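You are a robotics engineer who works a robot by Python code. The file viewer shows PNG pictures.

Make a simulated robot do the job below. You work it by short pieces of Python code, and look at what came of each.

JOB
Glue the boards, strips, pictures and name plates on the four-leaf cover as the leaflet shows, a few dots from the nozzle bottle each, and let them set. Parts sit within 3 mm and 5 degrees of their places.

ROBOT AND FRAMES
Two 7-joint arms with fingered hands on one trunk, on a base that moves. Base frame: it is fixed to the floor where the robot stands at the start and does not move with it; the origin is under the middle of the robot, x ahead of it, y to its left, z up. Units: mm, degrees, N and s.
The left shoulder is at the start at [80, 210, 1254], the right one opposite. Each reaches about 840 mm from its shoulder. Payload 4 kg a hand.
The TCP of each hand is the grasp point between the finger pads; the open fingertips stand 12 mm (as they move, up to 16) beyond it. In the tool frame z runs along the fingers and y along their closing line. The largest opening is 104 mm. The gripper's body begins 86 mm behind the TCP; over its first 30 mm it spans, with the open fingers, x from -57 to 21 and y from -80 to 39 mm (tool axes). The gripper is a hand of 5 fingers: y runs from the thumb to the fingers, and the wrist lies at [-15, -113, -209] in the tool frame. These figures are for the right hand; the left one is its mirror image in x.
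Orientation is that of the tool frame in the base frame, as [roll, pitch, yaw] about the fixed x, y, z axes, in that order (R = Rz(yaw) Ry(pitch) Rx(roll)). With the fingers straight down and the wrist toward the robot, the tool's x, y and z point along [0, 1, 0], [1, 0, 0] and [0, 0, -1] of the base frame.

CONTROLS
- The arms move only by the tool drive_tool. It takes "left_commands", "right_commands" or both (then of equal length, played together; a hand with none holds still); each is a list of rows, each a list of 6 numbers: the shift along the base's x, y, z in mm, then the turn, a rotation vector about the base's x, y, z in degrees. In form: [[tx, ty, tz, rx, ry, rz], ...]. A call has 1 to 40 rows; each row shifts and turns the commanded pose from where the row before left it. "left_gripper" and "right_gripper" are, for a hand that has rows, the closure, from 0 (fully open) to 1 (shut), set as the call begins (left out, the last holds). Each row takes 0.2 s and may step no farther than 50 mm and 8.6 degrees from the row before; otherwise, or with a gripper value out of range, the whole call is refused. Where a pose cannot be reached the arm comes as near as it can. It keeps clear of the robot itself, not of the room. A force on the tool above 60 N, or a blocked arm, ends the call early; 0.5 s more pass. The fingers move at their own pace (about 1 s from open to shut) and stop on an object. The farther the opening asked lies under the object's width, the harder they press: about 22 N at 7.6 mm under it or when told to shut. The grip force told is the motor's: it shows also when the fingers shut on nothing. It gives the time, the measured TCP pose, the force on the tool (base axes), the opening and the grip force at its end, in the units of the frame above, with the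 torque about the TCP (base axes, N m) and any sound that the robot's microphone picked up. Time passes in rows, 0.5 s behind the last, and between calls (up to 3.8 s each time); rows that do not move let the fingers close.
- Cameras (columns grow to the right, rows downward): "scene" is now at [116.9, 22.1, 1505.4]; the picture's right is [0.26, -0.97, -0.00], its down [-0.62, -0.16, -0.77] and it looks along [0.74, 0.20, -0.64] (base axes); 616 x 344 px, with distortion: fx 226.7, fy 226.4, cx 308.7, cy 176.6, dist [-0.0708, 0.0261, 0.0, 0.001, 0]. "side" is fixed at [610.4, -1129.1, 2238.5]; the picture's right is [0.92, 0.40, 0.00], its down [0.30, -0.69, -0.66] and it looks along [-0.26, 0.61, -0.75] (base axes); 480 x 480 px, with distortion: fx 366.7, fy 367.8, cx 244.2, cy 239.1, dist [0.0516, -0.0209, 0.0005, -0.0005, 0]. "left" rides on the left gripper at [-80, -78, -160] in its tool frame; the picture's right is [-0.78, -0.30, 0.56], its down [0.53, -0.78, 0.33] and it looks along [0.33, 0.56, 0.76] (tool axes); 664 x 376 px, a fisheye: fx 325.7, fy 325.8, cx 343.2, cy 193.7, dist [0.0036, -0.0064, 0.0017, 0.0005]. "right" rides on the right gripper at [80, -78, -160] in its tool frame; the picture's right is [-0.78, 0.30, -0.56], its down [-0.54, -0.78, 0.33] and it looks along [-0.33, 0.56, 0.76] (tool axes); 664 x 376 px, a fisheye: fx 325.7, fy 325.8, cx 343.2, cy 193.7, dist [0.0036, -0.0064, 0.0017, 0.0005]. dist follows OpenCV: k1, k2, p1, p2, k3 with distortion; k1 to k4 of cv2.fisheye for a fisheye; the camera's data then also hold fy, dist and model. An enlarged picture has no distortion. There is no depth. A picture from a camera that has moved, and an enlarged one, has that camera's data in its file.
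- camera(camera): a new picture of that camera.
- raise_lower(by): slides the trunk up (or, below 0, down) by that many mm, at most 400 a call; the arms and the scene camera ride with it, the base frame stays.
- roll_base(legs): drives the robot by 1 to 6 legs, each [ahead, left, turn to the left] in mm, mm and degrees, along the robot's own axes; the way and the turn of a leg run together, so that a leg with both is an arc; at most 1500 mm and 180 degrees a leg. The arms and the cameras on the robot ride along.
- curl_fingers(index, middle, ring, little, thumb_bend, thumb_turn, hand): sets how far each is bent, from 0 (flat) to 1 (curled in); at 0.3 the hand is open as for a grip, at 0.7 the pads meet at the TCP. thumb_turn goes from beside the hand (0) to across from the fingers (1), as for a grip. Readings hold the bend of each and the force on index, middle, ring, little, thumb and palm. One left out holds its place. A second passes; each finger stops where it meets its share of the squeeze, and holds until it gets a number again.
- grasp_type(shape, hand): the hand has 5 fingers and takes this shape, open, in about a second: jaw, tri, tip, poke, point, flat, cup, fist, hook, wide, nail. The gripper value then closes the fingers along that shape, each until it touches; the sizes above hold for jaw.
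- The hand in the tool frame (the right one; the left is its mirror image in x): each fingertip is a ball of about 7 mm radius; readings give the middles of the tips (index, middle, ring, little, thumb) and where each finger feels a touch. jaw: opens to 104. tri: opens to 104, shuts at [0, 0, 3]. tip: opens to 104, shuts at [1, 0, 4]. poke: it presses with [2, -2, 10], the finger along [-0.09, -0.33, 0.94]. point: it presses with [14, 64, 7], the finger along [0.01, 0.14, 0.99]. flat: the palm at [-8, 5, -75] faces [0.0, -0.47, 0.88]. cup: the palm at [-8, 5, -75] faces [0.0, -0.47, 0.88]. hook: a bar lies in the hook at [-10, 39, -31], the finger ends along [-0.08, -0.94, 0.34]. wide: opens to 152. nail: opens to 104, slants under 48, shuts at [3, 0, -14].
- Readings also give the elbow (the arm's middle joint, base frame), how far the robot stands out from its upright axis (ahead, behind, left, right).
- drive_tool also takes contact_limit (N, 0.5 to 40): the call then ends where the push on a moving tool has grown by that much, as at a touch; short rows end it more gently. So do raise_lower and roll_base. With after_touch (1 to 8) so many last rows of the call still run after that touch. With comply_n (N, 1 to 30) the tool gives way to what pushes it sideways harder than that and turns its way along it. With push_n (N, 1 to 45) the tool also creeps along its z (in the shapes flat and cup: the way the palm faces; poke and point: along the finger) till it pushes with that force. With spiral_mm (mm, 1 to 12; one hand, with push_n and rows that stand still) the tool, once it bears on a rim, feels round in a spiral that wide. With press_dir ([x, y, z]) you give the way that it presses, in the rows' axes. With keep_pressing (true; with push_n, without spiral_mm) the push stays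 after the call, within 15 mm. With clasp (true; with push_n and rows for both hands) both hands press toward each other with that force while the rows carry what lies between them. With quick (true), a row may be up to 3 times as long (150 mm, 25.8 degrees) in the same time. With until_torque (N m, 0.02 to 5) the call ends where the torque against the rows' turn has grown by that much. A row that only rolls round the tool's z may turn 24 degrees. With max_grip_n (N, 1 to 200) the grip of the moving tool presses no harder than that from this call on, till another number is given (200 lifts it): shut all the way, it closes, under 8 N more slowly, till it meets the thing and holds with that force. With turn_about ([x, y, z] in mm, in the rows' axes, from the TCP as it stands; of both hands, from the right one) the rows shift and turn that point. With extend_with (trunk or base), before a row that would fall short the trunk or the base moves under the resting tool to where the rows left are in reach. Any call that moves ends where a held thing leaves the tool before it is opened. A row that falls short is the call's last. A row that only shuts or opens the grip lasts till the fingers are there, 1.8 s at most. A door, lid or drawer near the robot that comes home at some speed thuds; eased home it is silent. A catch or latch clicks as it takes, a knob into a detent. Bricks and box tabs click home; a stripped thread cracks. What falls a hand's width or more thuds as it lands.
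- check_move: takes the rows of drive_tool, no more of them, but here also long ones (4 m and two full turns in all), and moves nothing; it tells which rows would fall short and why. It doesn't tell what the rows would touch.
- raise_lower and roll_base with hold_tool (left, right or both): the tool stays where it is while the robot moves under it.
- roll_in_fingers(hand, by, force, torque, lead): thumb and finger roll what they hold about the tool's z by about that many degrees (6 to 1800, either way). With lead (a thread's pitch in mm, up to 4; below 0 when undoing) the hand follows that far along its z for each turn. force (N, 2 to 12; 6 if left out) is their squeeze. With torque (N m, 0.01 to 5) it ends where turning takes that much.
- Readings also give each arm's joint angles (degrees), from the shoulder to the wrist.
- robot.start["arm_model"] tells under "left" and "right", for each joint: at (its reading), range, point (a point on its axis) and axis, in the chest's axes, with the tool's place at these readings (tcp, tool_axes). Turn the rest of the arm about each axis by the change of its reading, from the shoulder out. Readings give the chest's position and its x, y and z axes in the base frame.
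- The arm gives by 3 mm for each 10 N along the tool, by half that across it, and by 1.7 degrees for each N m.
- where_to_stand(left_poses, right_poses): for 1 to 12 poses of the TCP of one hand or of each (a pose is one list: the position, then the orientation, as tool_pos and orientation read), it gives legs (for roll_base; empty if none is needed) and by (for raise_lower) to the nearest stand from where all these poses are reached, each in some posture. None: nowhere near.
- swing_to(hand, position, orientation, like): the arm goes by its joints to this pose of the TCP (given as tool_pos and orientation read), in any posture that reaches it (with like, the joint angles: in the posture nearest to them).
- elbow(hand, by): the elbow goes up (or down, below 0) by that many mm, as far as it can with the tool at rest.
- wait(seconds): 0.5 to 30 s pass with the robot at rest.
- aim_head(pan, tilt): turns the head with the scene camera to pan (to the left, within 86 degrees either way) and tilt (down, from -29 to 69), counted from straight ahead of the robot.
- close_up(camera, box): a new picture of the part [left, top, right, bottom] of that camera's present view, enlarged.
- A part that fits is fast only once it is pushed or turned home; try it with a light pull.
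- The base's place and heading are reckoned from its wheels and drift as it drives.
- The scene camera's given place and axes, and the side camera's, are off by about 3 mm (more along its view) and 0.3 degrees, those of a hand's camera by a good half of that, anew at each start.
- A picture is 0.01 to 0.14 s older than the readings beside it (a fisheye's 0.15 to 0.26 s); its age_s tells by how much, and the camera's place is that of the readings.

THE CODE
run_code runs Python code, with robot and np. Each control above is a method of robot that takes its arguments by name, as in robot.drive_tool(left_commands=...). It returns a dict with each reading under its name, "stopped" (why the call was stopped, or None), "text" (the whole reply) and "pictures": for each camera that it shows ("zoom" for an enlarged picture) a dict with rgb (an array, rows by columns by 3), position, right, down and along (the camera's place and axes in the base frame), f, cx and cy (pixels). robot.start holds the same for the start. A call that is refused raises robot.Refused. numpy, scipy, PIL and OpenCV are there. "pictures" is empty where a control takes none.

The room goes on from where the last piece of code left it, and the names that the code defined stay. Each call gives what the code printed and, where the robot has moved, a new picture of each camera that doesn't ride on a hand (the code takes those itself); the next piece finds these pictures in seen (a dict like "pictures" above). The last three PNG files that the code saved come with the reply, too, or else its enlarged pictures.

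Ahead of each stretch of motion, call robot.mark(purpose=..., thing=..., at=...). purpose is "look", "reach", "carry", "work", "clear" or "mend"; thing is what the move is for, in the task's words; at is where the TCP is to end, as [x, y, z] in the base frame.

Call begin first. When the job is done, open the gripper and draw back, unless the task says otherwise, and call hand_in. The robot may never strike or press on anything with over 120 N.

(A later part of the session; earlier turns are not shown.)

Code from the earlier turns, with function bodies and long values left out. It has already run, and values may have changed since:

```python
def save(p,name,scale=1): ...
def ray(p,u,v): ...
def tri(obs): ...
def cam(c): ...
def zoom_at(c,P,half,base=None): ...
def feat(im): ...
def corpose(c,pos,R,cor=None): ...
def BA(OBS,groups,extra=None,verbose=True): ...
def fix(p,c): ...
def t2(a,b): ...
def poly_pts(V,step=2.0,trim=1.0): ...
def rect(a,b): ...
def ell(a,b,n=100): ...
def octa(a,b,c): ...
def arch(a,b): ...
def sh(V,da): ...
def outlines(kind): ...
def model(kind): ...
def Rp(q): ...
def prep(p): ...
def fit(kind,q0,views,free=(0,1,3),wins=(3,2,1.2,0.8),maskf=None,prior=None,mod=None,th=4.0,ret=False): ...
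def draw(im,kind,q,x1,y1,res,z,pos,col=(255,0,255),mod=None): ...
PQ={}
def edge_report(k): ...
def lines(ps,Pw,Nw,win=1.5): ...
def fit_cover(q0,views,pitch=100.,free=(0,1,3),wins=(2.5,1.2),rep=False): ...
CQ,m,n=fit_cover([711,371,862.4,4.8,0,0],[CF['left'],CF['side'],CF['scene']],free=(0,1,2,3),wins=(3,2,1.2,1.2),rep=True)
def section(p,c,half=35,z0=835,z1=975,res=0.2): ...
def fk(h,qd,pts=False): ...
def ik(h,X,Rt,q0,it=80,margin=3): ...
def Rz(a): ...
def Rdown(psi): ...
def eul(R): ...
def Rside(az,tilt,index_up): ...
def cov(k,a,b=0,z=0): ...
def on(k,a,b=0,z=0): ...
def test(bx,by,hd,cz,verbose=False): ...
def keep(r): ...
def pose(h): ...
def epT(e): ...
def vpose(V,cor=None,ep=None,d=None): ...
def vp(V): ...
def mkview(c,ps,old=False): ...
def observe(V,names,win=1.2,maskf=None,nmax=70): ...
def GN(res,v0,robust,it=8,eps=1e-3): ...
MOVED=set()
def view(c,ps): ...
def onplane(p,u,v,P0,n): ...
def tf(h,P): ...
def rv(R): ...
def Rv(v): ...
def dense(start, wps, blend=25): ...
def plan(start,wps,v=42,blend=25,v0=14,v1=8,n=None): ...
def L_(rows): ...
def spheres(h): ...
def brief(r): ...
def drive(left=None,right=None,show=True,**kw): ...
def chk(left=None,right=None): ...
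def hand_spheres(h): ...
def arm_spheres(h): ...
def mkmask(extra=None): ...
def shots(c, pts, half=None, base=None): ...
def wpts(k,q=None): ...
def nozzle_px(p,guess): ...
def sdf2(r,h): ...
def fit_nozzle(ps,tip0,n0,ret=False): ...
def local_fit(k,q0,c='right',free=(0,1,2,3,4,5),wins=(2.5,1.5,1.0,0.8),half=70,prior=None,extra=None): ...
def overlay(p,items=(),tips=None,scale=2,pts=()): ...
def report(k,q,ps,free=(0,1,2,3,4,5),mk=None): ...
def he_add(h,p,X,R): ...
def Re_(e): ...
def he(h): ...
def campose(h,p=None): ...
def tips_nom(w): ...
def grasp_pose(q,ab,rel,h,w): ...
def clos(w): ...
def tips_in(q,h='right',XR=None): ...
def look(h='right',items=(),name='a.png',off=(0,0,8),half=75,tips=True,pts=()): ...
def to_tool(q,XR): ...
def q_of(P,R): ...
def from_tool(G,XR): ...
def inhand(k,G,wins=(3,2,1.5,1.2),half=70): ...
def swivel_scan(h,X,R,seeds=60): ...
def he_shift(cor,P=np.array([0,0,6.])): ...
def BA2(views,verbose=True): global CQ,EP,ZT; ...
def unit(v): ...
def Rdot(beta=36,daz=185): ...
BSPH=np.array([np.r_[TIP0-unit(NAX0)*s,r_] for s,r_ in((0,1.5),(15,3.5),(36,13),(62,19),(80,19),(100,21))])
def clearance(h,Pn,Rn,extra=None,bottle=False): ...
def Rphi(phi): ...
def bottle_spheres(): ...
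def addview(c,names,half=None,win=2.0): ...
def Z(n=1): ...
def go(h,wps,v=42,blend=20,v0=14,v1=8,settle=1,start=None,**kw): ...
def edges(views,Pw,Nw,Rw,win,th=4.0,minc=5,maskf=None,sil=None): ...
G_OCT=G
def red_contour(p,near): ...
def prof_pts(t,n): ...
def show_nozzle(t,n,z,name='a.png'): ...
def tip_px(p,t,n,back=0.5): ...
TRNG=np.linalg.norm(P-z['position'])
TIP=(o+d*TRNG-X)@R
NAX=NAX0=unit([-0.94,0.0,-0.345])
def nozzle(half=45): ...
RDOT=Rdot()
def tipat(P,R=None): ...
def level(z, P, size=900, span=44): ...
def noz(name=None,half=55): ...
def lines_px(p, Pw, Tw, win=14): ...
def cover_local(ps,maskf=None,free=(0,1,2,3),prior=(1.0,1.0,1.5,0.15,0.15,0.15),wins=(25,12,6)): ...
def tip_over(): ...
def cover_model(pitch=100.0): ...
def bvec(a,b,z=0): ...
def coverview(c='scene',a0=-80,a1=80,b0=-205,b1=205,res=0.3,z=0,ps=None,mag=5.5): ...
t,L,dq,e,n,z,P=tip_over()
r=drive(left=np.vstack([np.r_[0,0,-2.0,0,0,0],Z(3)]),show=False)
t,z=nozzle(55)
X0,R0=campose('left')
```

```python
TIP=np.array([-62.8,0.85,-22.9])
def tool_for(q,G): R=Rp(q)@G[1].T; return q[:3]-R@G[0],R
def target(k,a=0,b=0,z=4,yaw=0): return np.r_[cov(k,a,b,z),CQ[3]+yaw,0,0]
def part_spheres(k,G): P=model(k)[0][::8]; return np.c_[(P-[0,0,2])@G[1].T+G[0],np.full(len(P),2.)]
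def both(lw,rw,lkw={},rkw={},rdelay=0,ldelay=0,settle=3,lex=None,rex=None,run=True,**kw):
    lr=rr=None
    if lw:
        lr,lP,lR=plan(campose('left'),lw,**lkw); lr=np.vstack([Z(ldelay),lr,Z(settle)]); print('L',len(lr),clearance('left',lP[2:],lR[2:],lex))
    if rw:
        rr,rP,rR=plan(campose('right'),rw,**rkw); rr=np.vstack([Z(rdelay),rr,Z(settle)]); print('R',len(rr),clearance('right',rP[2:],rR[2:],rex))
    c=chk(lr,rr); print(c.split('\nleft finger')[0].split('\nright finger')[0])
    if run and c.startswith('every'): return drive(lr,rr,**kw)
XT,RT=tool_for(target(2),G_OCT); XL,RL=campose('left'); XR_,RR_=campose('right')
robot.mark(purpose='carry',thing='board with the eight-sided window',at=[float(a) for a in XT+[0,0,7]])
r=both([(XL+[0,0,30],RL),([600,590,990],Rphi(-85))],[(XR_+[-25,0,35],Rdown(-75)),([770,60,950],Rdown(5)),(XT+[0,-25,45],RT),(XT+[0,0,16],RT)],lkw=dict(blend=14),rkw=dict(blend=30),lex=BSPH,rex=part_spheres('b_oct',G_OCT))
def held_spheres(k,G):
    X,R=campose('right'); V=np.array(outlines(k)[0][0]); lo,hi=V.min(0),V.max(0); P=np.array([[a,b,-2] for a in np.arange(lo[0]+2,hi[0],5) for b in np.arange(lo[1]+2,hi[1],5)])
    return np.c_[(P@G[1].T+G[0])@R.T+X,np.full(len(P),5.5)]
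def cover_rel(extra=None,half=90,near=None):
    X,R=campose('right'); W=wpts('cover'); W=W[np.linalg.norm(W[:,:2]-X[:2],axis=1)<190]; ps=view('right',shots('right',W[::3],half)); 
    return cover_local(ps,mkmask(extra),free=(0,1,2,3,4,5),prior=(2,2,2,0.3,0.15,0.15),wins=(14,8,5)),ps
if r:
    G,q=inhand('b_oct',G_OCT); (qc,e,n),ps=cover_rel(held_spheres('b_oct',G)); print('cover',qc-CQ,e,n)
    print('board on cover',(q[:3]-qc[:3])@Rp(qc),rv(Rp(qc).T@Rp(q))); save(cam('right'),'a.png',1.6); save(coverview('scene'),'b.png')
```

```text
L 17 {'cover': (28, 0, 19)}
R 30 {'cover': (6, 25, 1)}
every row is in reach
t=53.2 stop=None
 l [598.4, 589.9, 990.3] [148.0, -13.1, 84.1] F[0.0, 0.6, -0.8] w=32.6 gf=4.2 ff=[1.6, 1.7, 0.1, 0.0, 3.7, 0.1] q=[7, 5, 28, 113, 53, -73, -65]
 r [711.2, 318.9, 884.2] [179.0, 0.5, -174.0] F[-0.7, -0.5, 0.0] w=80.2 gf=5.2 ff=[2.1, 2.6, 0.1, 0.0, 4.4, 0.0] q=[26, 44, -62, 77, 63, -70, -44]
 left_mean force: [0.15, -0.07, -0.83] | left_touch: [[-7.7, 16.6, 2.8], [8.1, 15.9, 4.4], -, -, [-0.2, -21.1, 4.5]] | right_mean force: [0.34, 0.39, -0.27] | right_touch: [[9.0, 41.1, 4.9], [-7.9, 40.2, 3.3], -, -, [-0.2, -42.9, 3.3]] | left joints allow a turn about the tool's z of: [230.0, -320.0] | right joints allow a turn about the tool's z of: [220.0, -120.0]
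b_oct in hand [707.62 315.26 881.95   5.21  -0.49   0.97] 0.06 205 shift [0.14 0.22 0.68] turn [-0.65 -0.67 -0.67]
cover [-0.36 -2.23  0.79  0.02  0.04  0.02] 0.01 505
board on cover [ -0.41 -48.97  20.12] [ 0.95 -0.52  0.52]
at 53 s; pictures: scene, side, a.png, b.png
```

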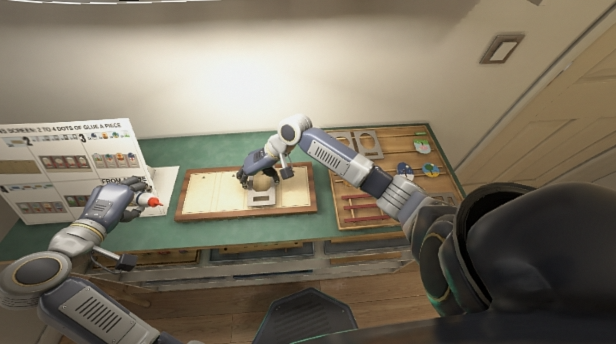

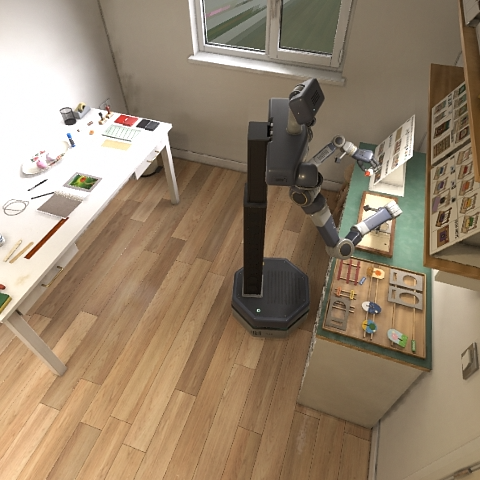

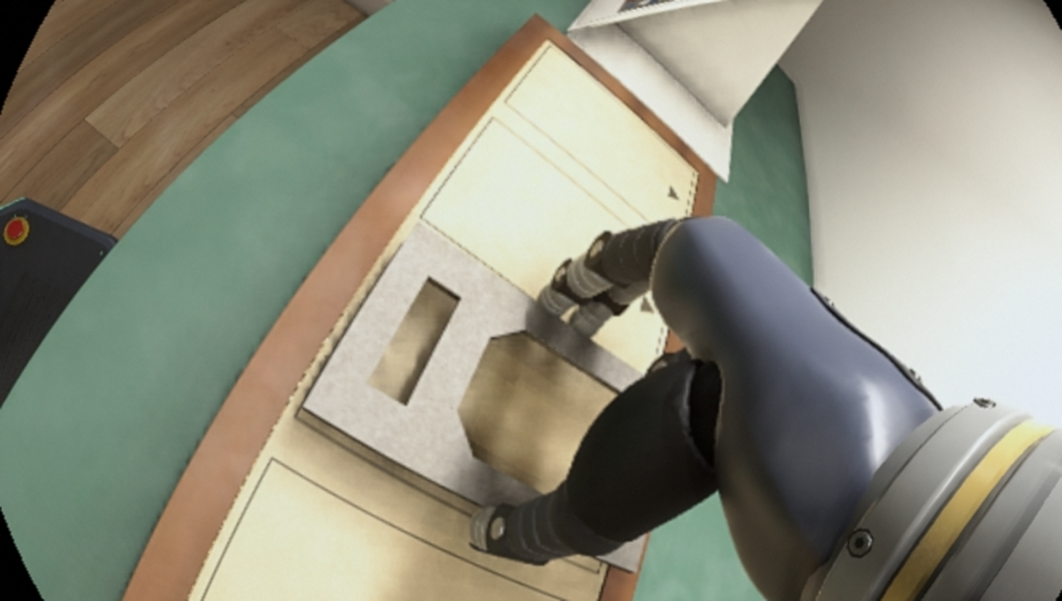

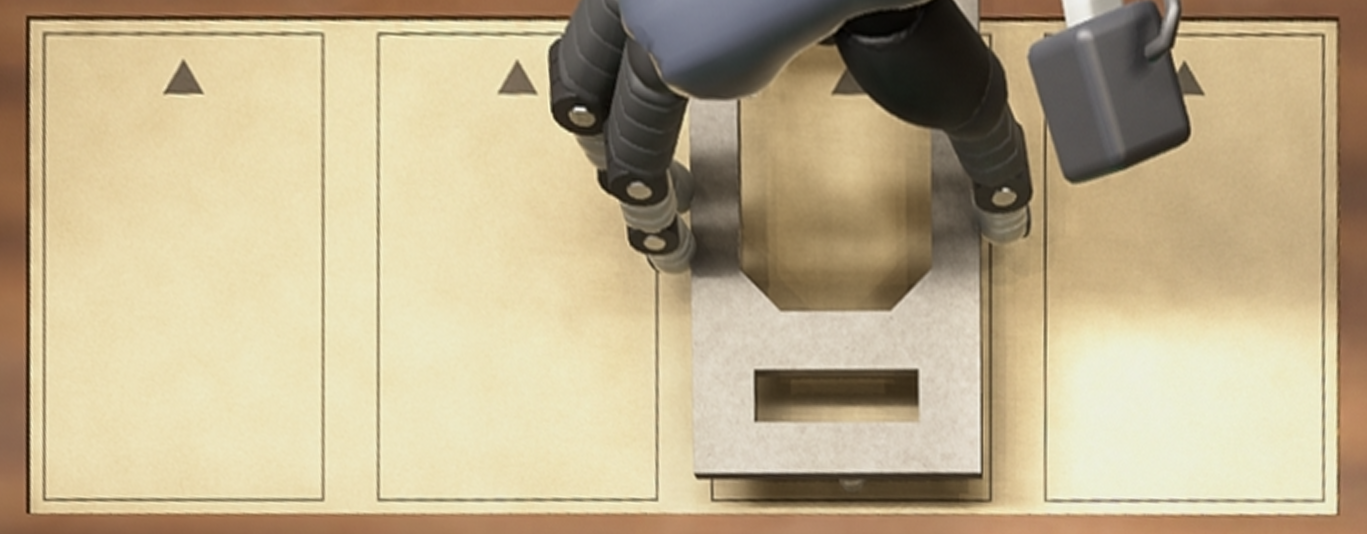

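```python
def rel_target(qc,k,a=0,b=0,z=4,yaw=0): return q_of(qc[:3]+Rp(qc)@np.array([a,(1.5-k)*100+b,z]),Rp(qc)@Rz(yaw))
def on_cover(q,qc,k,a=0,b=0): return (q[:3]-qc[:3])@Rp(qc)-[a,(1.5-k)*100+b,0],rv(Rp(qc).T@Rp(q))
XT,RT=tool_for(rel_target(qc,2,z=10.8),G)
r=go('right',[(XT,RT)],v=5,v1=3,settle=3,contact_limit=2)
G,q=inhand('b_oct',G); (qc,e,n),ps=cover_rel(held_spheres('b_oct',G)); print('cover',qc-CQ,e,n); print(on_cover(q,qc,2))
look(items=[('b_oct',q,(255,0,255))],half=120)
```

```text
t=54.3 stop=None
 l [598.3, 590.1, 990.5] [148.0, -13.1, 84.2] F[1.2, -0.1, -1.9] w=32.6 gf=4.3 ff=[1.7, 1.8, 0.0, 0.0, 3.6, 0.1] q=[7, 5, 28, 113, 53, -73, -65]
 r [710.3, 318.1, 874.0] [179.9, -0.3, -174.5] F[-0.1, -0.1, -0.8] w=80.2 gf=5.3 ff=[2.0, 2.5, 0.1, 0.1, 4.7, 0.0] q=[25, 43, -62, 76, 63, -70, -44]
 left_mean force: [0.17, -0.14, -0.43] | left_touch: [[-7.9, 16.5, 3.4], [8.6, 15.9, 4.8], -, -, [0.1, -21.2, 4.2]] | right_mean force: [0.0, 0.03, -0.11] | right_touch: [[8.2, 40.8, 3.7], [-7.9, 40.9, 3.3], -, -, [0.5, -42.9, 3.3]] | right joints allow a turn about the tool's z of: [150.0, -100.0]
b_oct in hand [707.44 315.24 871.66   4.06  -1.8   -1.21] 0.02 244 shift [ 0.05 -0.05 -0.24] turn [ 1.09 -1.96  0.65]
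cover [-0.37 -1.44  0.37  0.01  0.03 -0.09] 0.01 674
(array([-0.63,  0.21, 10.15]), array([-1.13, -1.82, -0.65]))
at 54 s; pictures: scene, side, a.png
```

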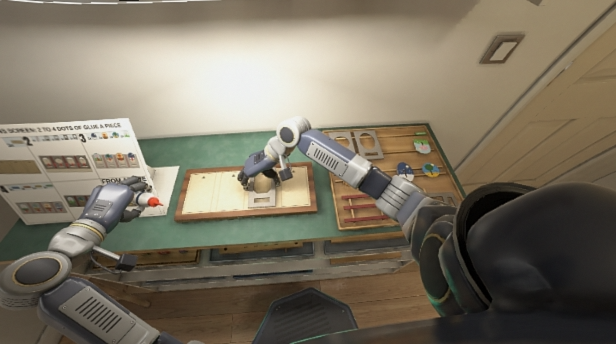

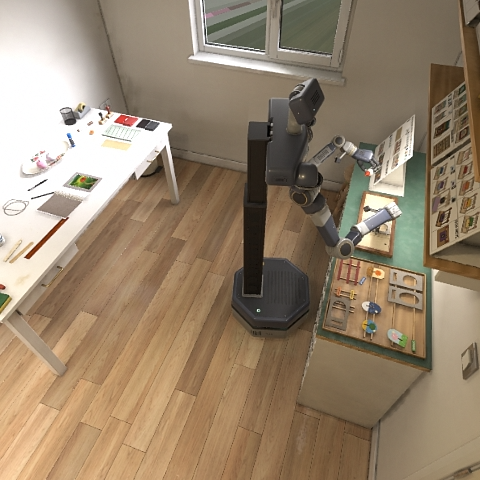

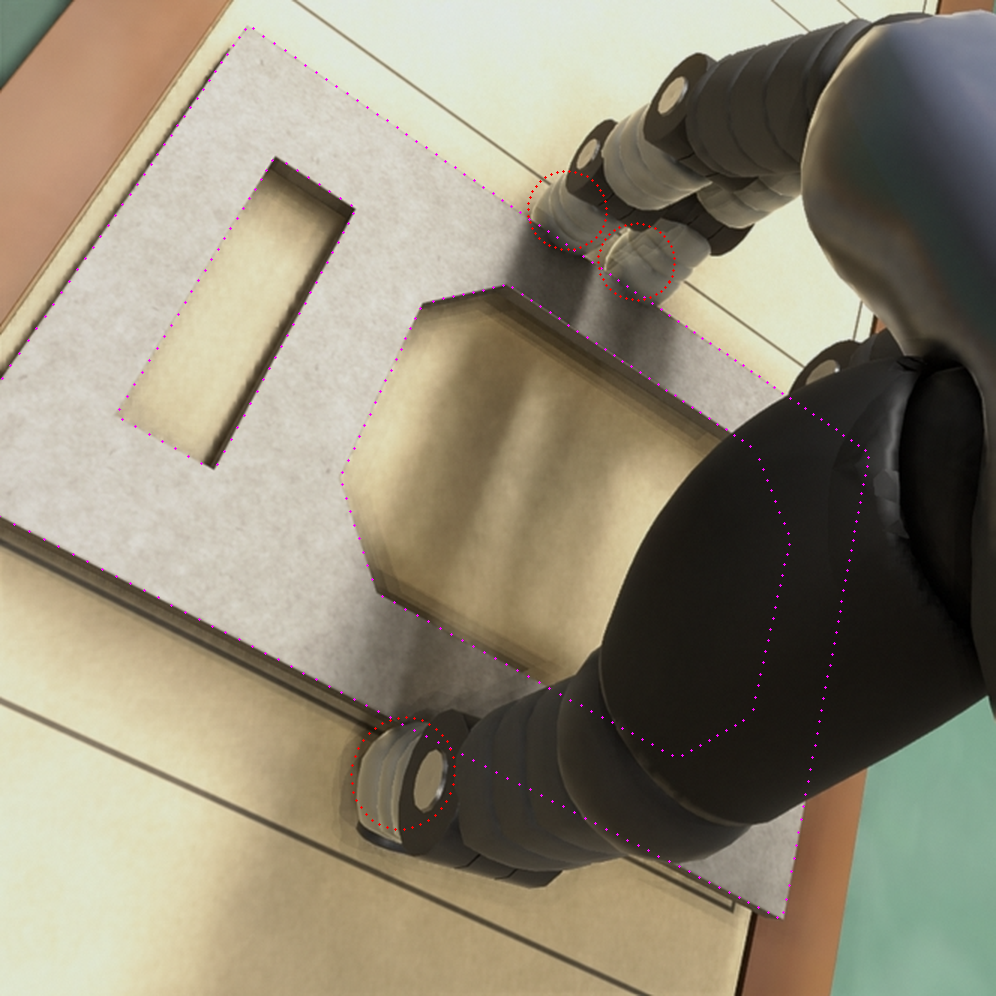

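```python
def nudge_rows(q,qc,k,a=0,b=0,dz=0):
    d,rr=on_cover(q,qc,k,a,b); X,R=campose('right'); dR=Rz(-rr[2]); Xn=q[:3]+dR@(X-q[:3])-Rp(qc)@[d[0],d[1],0]+[0,0,dz]; return np.array([np.r_[Xn-X,0,0,-rr[2]]])
r=drive(right=np.vstack([nudge_rows(q,qc,2),Z(2)]),show=False)
r=drive(right=Z(4),right_gripper=clos(94)); print(r['right_fingertips'])
def placed(k,kf,a=0,b=0,z=4,free=(0,1,2,3,4,5),wins=(3,2,1.2,0.8),hide=None,q0=None):
    t=target(kf,a,b,z); S=[]
    for kk,qq in list(DONE.items())+[(k,t)]:
        V=np.array(outlines(kk)[0][0]); lo,hi=V.min(0),V.max(0)
        if kk[0] in 'bs': S+=[np.r_[qq[:3]+Rp(qq)@[a_,b_,-2],5.0] for a_ in np.linspace(lo[0]+2,hi[0]-2,24) for b_ in (lo[1]+2,hi[1]-2)]+[np.r_[qq[:3]+Rp(qq)@[a_,b_,-2],5.0] for b_ in np.linspace(lo[1]+2,hi[1]-2,14) for a_ in (lo[0]+2,hi[0]-2)]
    (qc,e,n),ps=cover_rel(np.array(S)); (q,e2,n2),ps=local_fit(k,rel_target(qc,kf,a,b,z) if q0 is None else q0,free=free,wins=wins)
    print('cover',qc-CQ,e,n,'|',k,e2,n2,'off',*on_cover(q,qc,kf,a,b)); return q,qc
DONE={}
q,qc=placed('b_oct',2); look(items=[('b_oct',q,(255,0,255))],half=120)
```

```text
t=56.7 stop=None
 l [598.3, 590.2, 990.4] [148.0, -13.1, 84.2] F[0.6, 0.2, -1.0] w=33.8 gf=3.8 ff=[1.7, 2.0, 0.0, 0.1, 4.1, 0.0] q=[7, 5, 28, 113, 53, -73, -65]
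 r [712.8, 317.2, 873.8] [-179.9, 0.3, -174.0] F[0.3, -0.3, -0.2] w=95.1 gf=0.1 ff=[0.0, 0.3, 0.0, 0.0, 0.0, 0.0] q=[26, 44, -64, 76, 64, -69, -44]
 left_mean force: [-0.12, -0.24, -0.75] | left_touch: [[-8.8, 16.8, 3.0], [7.1, 15.9, 4.1], -, -, [0.1, -22.1, 3.5]] | right_mean force: [-0.03, 0.07, 0.47] | right joints allow a turn about the tool's z of: [150.0, -100.0]
[[8.7, 53.6, 3.5], [-7.8, 54.8, 3.8], [-24.9, -6.8, -55.6], [-35.9, -8.5, -61.6], [-0.4, -55.4, 3.4]]
cover [ 0.34 -0.83  0.5   0.1  -0.04 -0.08] 0.01 445 | b_oct 0.03 227 off [0.96 0.32 4.  ] [ 0.22 -0.02  0.22]
at 57 s; pictures: scene, side, a.png
```

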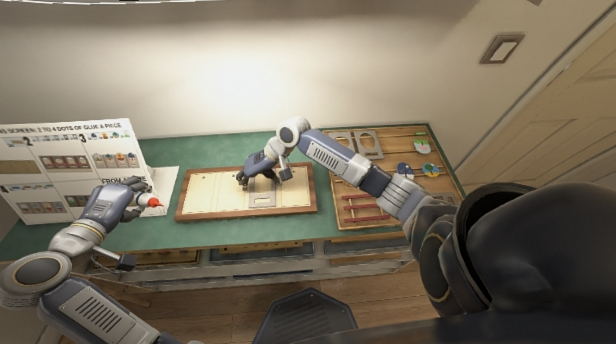

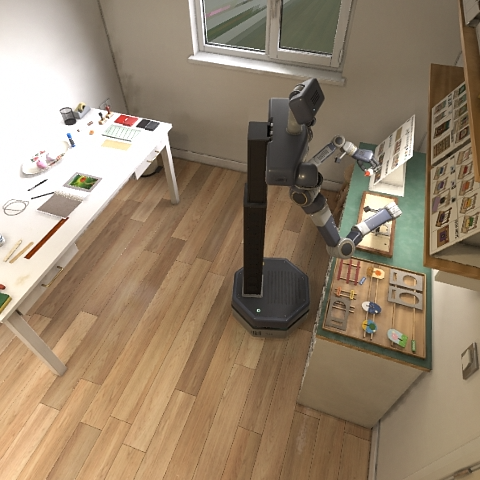

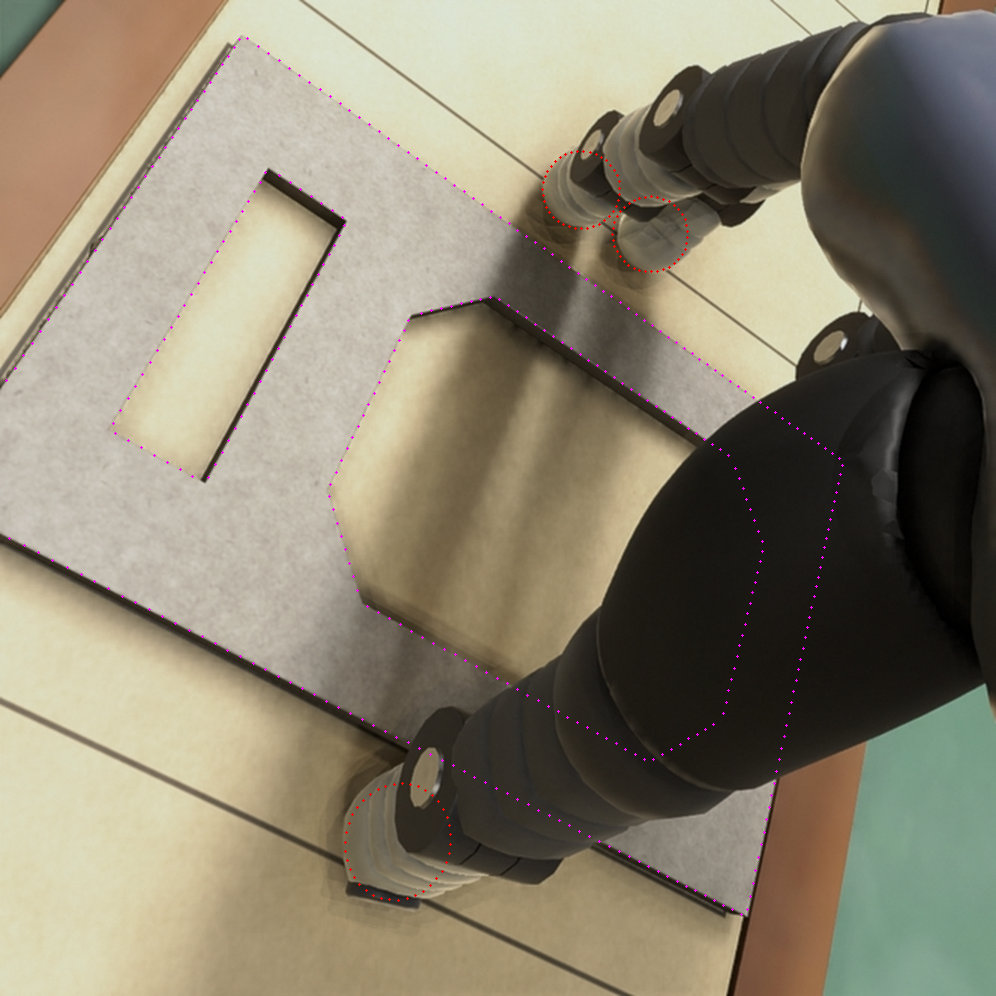

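```python
DONE['b_oct']=q.copy()
P=cov(2,-70,0); z=view('right',zoom_at('right',P,35))[0]; save(z,'a.png',1.3)
z=view('scene',zoom_at('scene',P,14))[0]; save(z,'b.png',1.5)
```

```text
at 57 s; pictures: a.png, b.png
```

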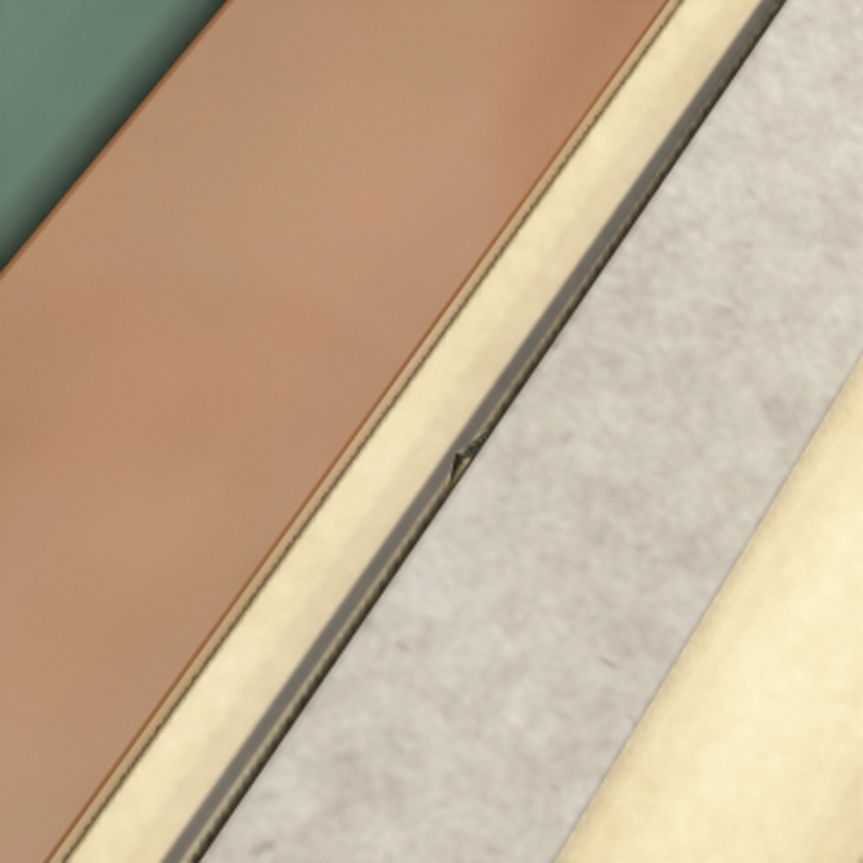

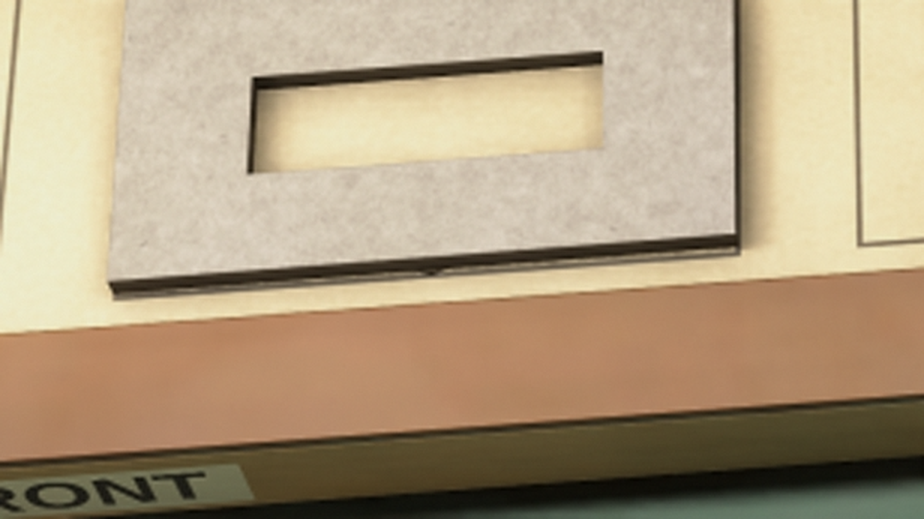

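```python
def press(Xp,Rp_,w,force=4,lift=8,hold=3,up_=25):
    # lift clear, narrow the fingers, press down at Xp (the pose of first touch), hold, rise
    X,R=campose('right'); top=max(X[2],Xp[2])+lift-max(0,Xp[2]-X[2])
    top=max(top,Xp[2]+3.5)
    r=drive(right=np.array([[0,0,(top-X[2])*.55,0,0,0],[0,0,(top-X[2])*.45,0,0,0]]),show=False)
    X,R=campose('right'); d=Xp+[0,0,3]-X; rr=rv(Rp_@R.T); n=max(4,int(np.ceil(np.linalg.norm(d)/5)),int(np.ceil(np.linalg.norm(rr)/8)))
    rows=np.vstack([np.tile(np.r_[d,rr]/n,(n,1)),np.tile([0,0,-1.5,0,0,0],(5,1)),Z(hold),[[0,0,5,0,0,0],[0,0,up_-5,0,0,0]]])
    r=drive(right=rows,right_gripper=clos(w),contact_limit=force,after_touch=hold+2,max_grip_n=10,show=False); print('press',r['clock'],r['stopped'],r['right_tool_pos'],r['right_grip_width']); return r
XP_,RP_=grasp_pose(q,(8,0),90,8.7,50)
robot.mark(purpose='work',thing='board with the eight-sided window, pressed onto its glue',at=[float(a) for a in XP_])
print(XP_,campose('right')[0]); r=press(XP_,RP_,50); print(r['text'][-400:])
q,qc=placed('b_oct',2); DONE['b_oct']=q.copy()
```

```text
[717.63 317.05 877.85] [712.58 318.45 873.73]
press 61.0 None [717.0, 316.8, 903.7] 50.8
039.5]
right joints allow a turn about the tool's z of: [140.0, -120.0]
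a touch in row 8; it went on from row 10
trunk travel left (down, up): [-629.0, 211.0]
robot x, y, heading: [235.7, 166.4, 20.0]
stands out: [576.0, 270.0, 413.0, 394.0]
chest position: [234.3, 165.0, 1254.3]
chest axes: [[0.9404, 0.3401, -0.0023], [-0.3401, 0.9404, -0.0002], [0.0021, 0.001, 1.0]]
head pan, tilt: [-20.0, 56.1]
cover [-1.03 -0.89  1.7   0.04  0.13 -0.03] 0.01 574 | b_oct 0.03 311 off [0.97 0.35 4.01] [0.24 0.02 0.27]
at 61 s; pictures: scene, side, 646_zoom.png, 647_zoom.png, 648_zoom.png
```

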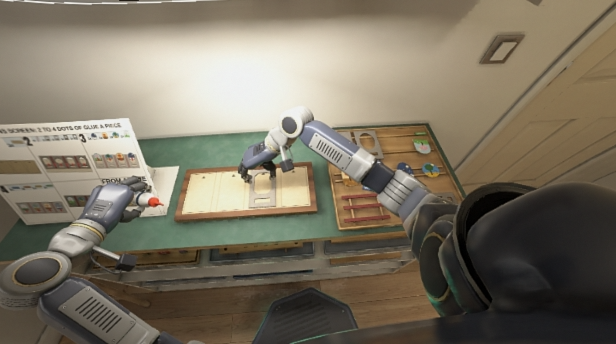

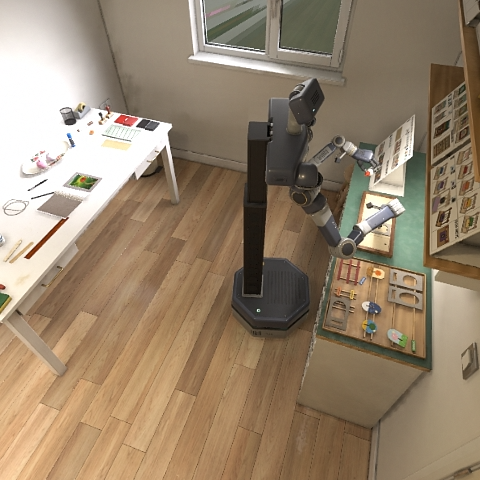

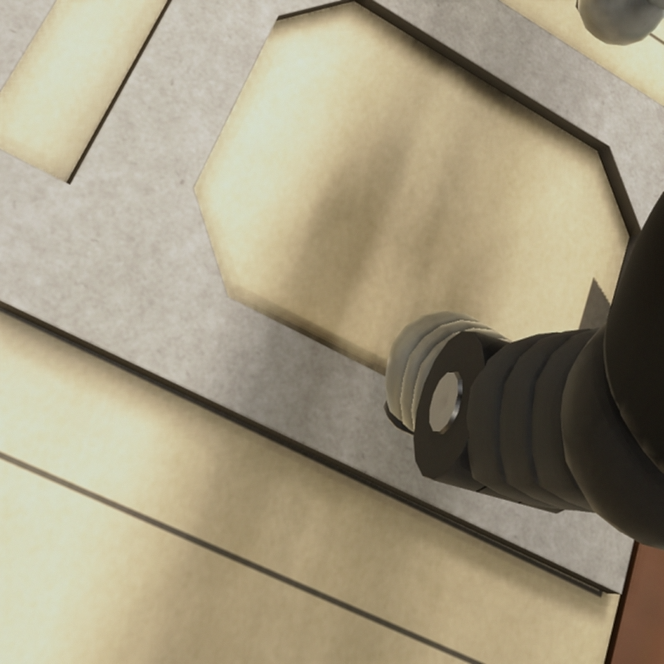

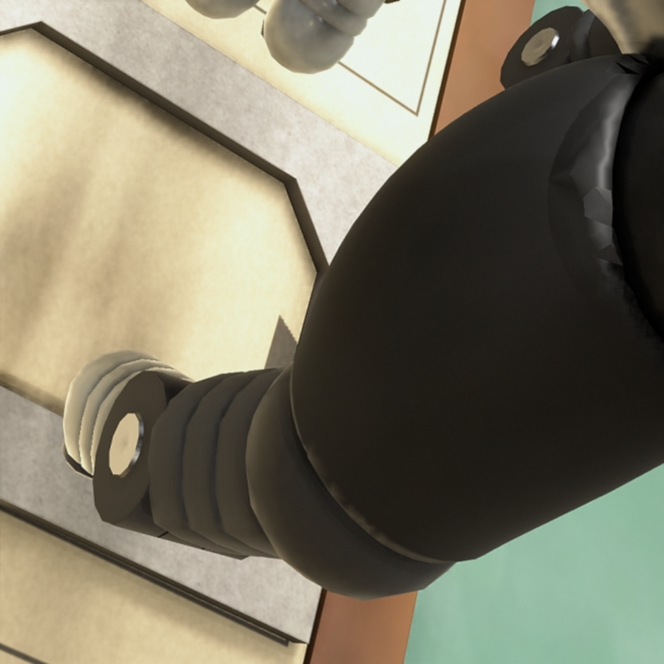

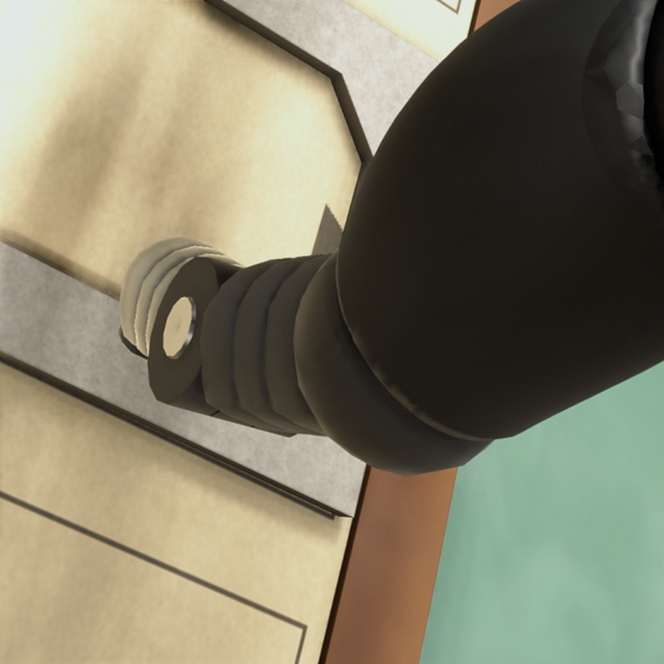

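```python
DOFF=5.0; HD=1.5; DOTS=[]
def dot_hover(k,a,b,h=8): return tipat(cov(k,a+DOFF,b,h))
def dot_seen(z,P):
    im=level(z,P).astype(float); best=-99
    for r0 in range(325,385,10):
        c=im[r0-7:r0+7,415:485].reshape(-1,3).mean(0); best=max(best,c[2]-max(c[0]-c[2],0))
    return best,im.astype(np.uint8)
def dab(k,a,b,first=False):
    global TIP
    if not first:
        X,R=campose('left'); Xh=dot_hover(k,a,b,7); zt=max(X[2]+9,Xh[2]+4)
        r=go('left',[(np.r_[X[:2],zt],None),(np.r_[Xh[:2],zt],RDOT),(Xh,RDOT)],start=(X,R),blend=4,v=42,v0=8,v1=5,settle=2,show=False)
    t,z=nozzle(55)
    if np.linalg.norm(t-TIP)>3: raise RuntimeError('nozzle moved %s'%t)
    TIP=t; X,R=campose('left'); P=X+R@TIP; pre,_=dot_seen(z,P); X2,R2=pose('left'); P=(P+X2+R2@TIP)/2
    d=cov(k,a+DOFF,b,HD)-P; rows=np.vstack([np.r_[d[0],d[1],d[2]*.65,0,0,0],np.r_[0,0,d[2]*.35,0,0,0],Z(3)])
    for i in range(4):
        r=drive(left=rows,show=False); X,R=campose('left'); P=X+R@TIP; z=view('left',zoom_at('left',P,55))[0]; sc,im=dot_seen(z,P); L=(P-cov(k,0,0))@Rz(CQ[3])
        ok=sc>max(205,min(pre+25,238)); print('dot',k,a,b,'tip',L,'score %.0f (before %.0f)'%(sc,pre),ok,'t=%.1f'%r['clock'],r['left_mean force'])
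        if ok or L[2]<0.2: break
        rows=np.vstack([np.r_[0,0,-1.2,0,0,0],Z(3)])
    DOTS.append((k,a,b,r['clock'],ok)); return im[150:450,150:750]
def dots(k,pts,name='a.png'):
    ims=[dab(k,a,b,first=(i==0)) for i,(a,b) in enumerate(pts)]; save(np.hstack(ims),name,0.8)
PB=[(57,31),(57,-31),(-62.5,0)]
XGv,RGv=grasp_pose(PQ['b_oval'],(-46.1,0),0,-0.3,48); XR_,RR_=campose('right'); XL,RL=campose('left'); Xh=dot_hover(3,*PB[0])
robot.mark(purpose='reach',thing='board with the oval window (right hand); glue dots for it (left hand)',at=[float(a) for a in XGv+[0,0,22]])
r=both([(Xh+[-40,90,60],Rphi(-30)),(Xh+[0,0,25],RDOT),(Xh,RDOT)],[(XR_+[20,-60,40],Rdown(80)),(XGv+[-10,25,65],RGv),(XGv+[0,0,22],RGv)],lkw=dict(blend=14),rkw=dict(blend=25),ldelay=3,lex=BSPH,right_gripper=clos(57),max_grip_n=4)
if r:
    robot.mark(purpose='work',thing='glue dots for the board with the oval window',at=[float(a) for a in dot_hover(3,*PB[2],HD)])
    dots(3,PB)
```

```text
L 20 {'bench': (25, 12, 19), 'cover': (1, 12, 19)}
R 18 {'bench': (29, 13, 2), 'tray': (12, 13, 2)}
every row is in reach
t=66.0 stop=None
 l [815.1, 256.3, 923.7] [-119.9, -68.3, -25.4] F[0.1, -1.2, -1.0] w=33.3 gf=4.3 ff=[1.6, 2.2, 0.0, 0.0, 3.5, 0.0] q=[-37, 23, -12, 72, -42, -36, -48]
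 r [853.8, -55.7, 882.2] [178.6, -0.1, 95.4] F[-0.4, -0.3, 0.8] w=55.6 gf=0.1 ff=[0.0, 0.0, 0.1, 0.1, 0.0, 0.0] q=[69, 29, -52, 89, 23, -68, 1]
 left_mean force: [0.01, 0.18, -0.78] | left_touch: [[-7.8, 15.4, 3.8], [8.6, 14.9, 3.8], -, -, [0.2, -22.6, 2.5]] | right_mean force: [0.27, 0.14, 0.07] | left joints allow a turn about the tool's z of: [100.0, -10.0] | right joints allow a turn about the tool's z of: [170.0, -130.0]
dot 3 57 31 tip [61.66 30.57 -0.71] score 255 (before 30) True t=67.1 [-0.06, 0.12, -0.51]
dot 3 57 -31 tip [ 60.66 -31.81  -0.3 ] score 227 (before 42) True t=69.9 [0.28, 0.04, -1.0]
dot 3 -62.5 0 tip [-58.17   0.76   1.82] score 255 (before 83) True t=72.7 [0.19, 0.12, -0.9]
at 73 s; pictures: scene, side, a.png
```

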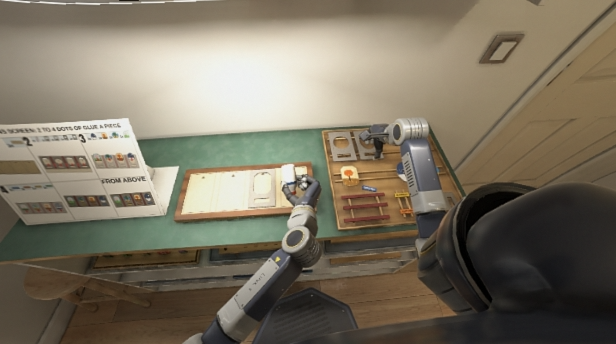

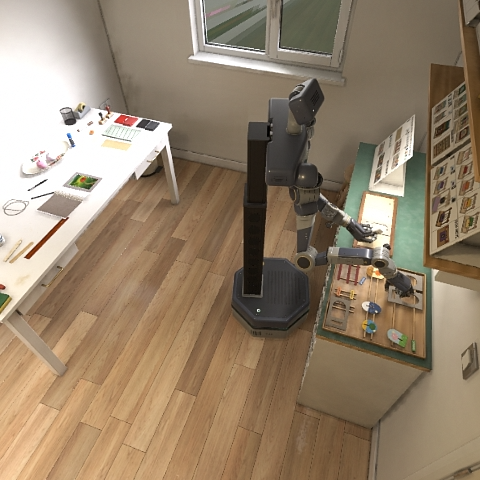

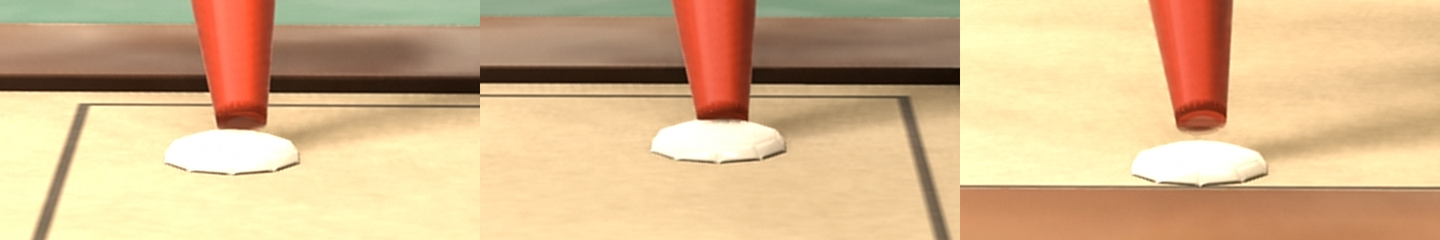

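```python
print(TIP)
(q,e,n),ps=local_fit('b_oval',PQ['b_oval'],wins=(3,2,1.2,0.8)); print(q,e,n,PQ['b_oval'])
XGv,RGv=grasp_pose(q,(-46.1,0),0,-0.3,48); XL,RL=campose('left')
def park(y=560): return (np.array([610,y,995.]),Rphi(-85))
robot.mark(purpose='reach',thing='board with the oval window',at=[float(a) for a in XGv])
r=both([(XL+[0,0,45],RL),park(520)],[(XGv+[0,0,10],RGv),(XGv,RGv)],lkw=dict(blend=14),rkw=dict(v=6,blend=4,v1=3),lex=BSPH)
(q1,e,n),ps=local_fit('b_oval',q,wins=(3,2,1.2,0.8)); print(q1,e,n); print(tips_in(q1))
save(coverview('scene',b0=-205,b1=20,res=0.2),'a.png')
def retri():
    global TIP,TRNG
    X,R=campose('left'); P=X+R@TIP; zs=[view(c,zoom_at(c,P,h))[0] for c,h in(('left',45),('scene',20))]; obs=[(p,*tip_px(p,P,R@NAX)) for p in zs]; P2,e=tri(obs); o,d=ray(*obs[0]); rng=np.linalg.norm(P2-o); print('retri',(o+d*rng-X)@R,rng,e,'was',TIP,TRNG)
    if max(e)<1.5 and abs(rng-TRNG)<6: TRNG=rng; TIP=(o+d*rng-X)@R
retri()
```

```text
[-61.9    0.96 -23.08]
[899.87 -51.32 859.01   5.05   0.01  -0.02] 0.02 265 [900.25 -50.62 857.78   5.11   0.     0.  ]
L 18 {}
R 7 {'bench': (8, 2, 2), 'tray': (-9, 2, 2)}
every row is in reach
t=77.1 stop=None
 l [610.2, 521.6, 994.7] [147.9, -13.2, 84.3] F[0.4, -1.0, -0.4] w=34.1 gf=4.3 ff=[1.4, 1.7, 0.0, 0.0, 3.8, 0.1] q=[-12, -4, 31, 121, 44, -60, -53]
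 r [856.1, -53.8, 860.5] [178.2, 0.0, 94.8] F[0.6, -0.5, -0.2] w=55.6 gf=0.1 ff=[0.0, 0.0, 0.0, 0.0, 0.1, 0.0] q=[70, 28, -54, 86, 22, -64, 1]
 left_mean force: [0.08, -0.08, -0.79] | left_touch: [[-8.9, 16.2, 2.8], [7.7, 15.2, 4.1], -, -, [-1.5, -21.3, 2.3]] | right_mean force: [-0.06, 0.02, -0.07] | left joints allow a turn about the tool's z of: [280.0, -320.0] | right joints allow a turn about the tool's z of: [160.0, -130.0]
[900.63 -52.34 859.05   5.18   0.07   0.04] 0.02 235
[[ -9.56  10.14  -0.95]
 [ -9.47  -8.26  -0.15]
 [-79.61   1.15  -1.62]]
retri [-61.87  -1.66 -30.12] 149.6148737880641 [0.2, 0.2] was [-61.9    0.96 -23.08] 156.9599721157792
at 77 s; pictures: scene, side, a.png
```

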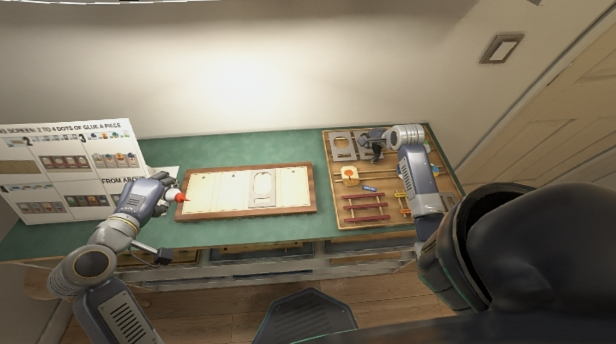

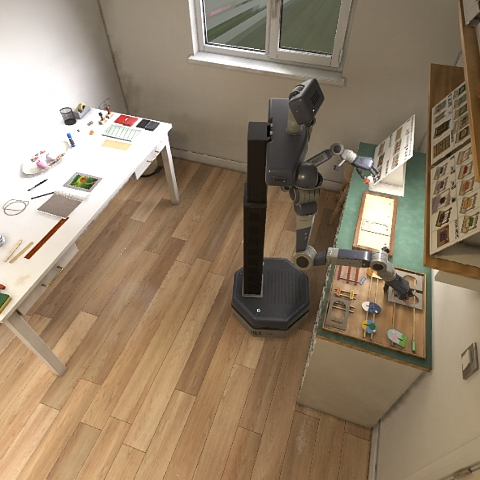

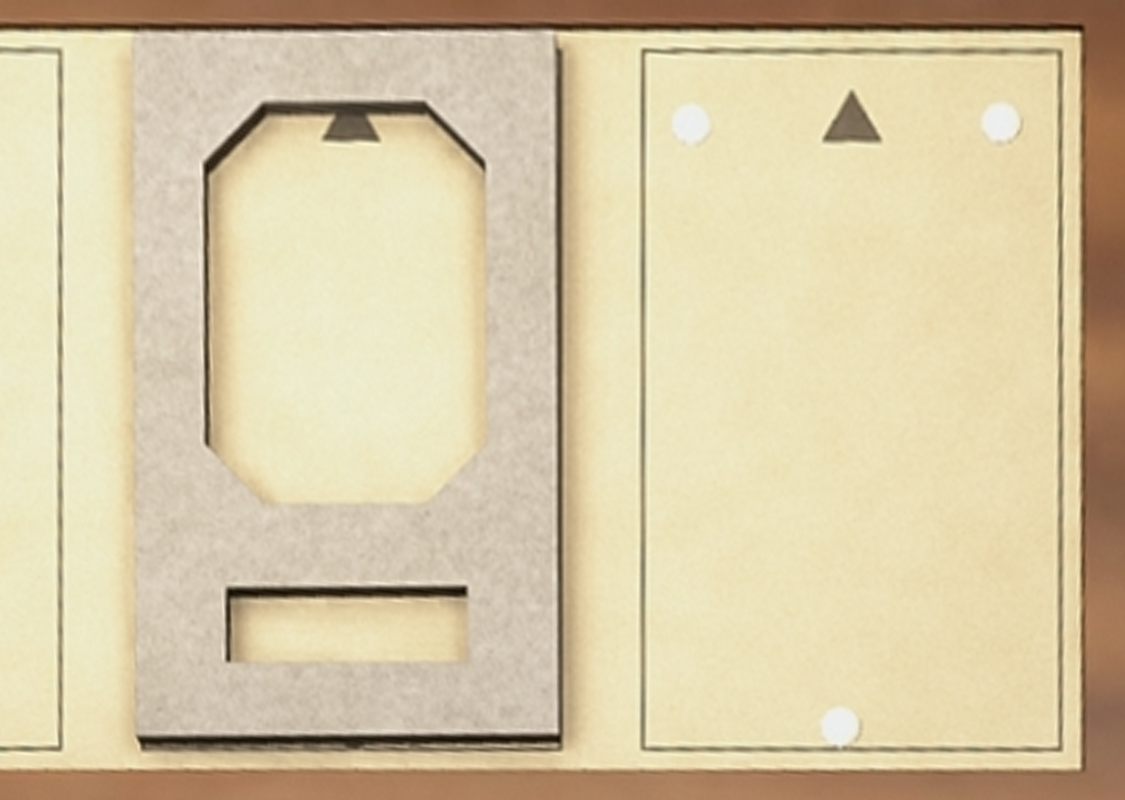

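```python
TRNG=149.6; TIP=np.array([-61.87,-1.66,-30.12]); NAX=unit(TIP-[0,-3,3.5])
def grip_lift(k,q,force=6,lift=32):
    r=drive(right=Z(4),right_gripper=1.0,max_grip_n=force,show=False); print('grip',r['clock'],r['right_grip_width'],r['right_finger forces'],r.get('right_touch'),r['right_mean force'])
    XR=campose('right'); (q2,e,n),ps=local_fit(k,q,wins=(5,3.5,2,1.2,0.8)); print(k,'gripped',q2,e,n); print(tips_in(q2)); MOVED.add(k); return to_tool(q2,XR),q2
G,q2=grip_lift('b_oval',q1)
XT,RT=tool_for(target(3),G); XR_,RR_=campose('right')
robot.mark(purpose='carry',thing='board with the oval window',at=[float(a) for a in XT+[0,0,7]])
r=both(None,[(XR_+[0,0,38],RR_),(XT+[10,-20,45],RT),(XT+[0,0,13],RT)],rkw=dict(blend=14,v0=4),rex=part_spheres('b_oval',G))
def done_spheres(more=()):
    S=[]
    for kk,qq in list(DONE.items())+list(more):
        V=np.array(outlines(kk)[0][0]); lo,hi=V.min(0),V.max(0)
        if kk[0] in 'bs': S+=[np.r_[qq[:3]+Rp(qq)@[a_,b_,-2],4.5] for a_ in np.linspace(lo[0]+2,hi[0]-2,30) for b_ in (lo[1]+2,hi[1]-2)]+[np.r_[qq[:3]+Rp(qq)@[a_,b_,-2],4.5] for b_ in np.linspace(lo[1]+2,hi[1]-2,18) for a_ in (lo[0]+2,hi[0]-2)]
    return np.array(S)
def hover_measure(k,G,kf,a=0,b=0):
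    G,q=inhand(k,G,wins=(3,2,1.2,0.8,0.6)); (qc,e,n),ps=cover_rel(np.vstack([held_spheres(k,G),done_spheres()])); print('cover',qc-CQ,e,n,'off',*on_cover(q,qc,kf,a,b)); print(tips_in(q)[:,2]); return G,q,qc
G,q,qc=hover_measure('b_oval',G,3); look(items=[('b_oval',q,(255,0,255))],half=130,off=(0,30,5))
```

```text
grip 78.9 44.0 [2.5, 2.5, 0.0, 0.0, 5.1, 0.0] [[12.6, 25.6, 3.8], [-11.2, 24.0, 3.9], None, None, [-0.6, -24.5, 3.8]] [-0.06, -0.09, 0.12]
b_oval gripped [901.24 -51.71 859.1    5.73   0.05  -0.14] 0.02 220
[[-15.77   9.87  -0.68]
 [-15.44  -6.64   0.38]
 [-75.81   1.22  -1.43]]
R 15 {'bench': (27, 10, 2), 'cover': (3, 10, 2), 'tray': (26, 0, 2)}
every row is in reach
t=82.6 stop=None
 l [609.6, 523.0, 994.1] [147.9, -13.2, 84.4] F[-0.1, 0.3, -1.0] w=33.1 gf=3.6 ff=[1.8, 1.5, 0.0, 0.0, 3.8, 0.0] q=[-12, -4, 31, 121, 44, -60, -53]
 r [670.9, 214.8, 879.4] [178.2, 0.0, 94.2] F[-0.4, 0.4, -0.6] w=43.6 gf=6.2 ff=[2.7, 2.5, 0.1, 0.1, 4.8, 0.0] q=[41, 7, -74, 110, -22, -86, 46]
 left_mean force: [0.23, 0.05, -0.58] | left_touch: [[-7.6, 15.9, 2.4], [7.9, 15.3, 4.0], -, -, [-1.0, -20.6, 2.9]] | right_mean force: [-0.08, -0.02, -0.27] | right_touch: [[12.4, 25.9, 4.0], [-11.8, 25.4, 3.6], -, -, [0.8, -23.9, 2.7]] | right joints allow a turn about the tool's z of: [40.0, -250.0]
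b_oval in hand [715.08 216.68 877.04   4.94   0.51   0.85] 0.01 213 shift [-0.11  0.18  0.97] turn [0.49 1.01 0.22]
cover [-1.12 -3.37  0.99  0.09  0.15 -0.08] 0.02 216 off [-0.41  3.21 14.79] [0.92 0.36 0.17]
[-0.03  0.52 -1.12]
at 83 s; pictures: scene, side, a.png
```

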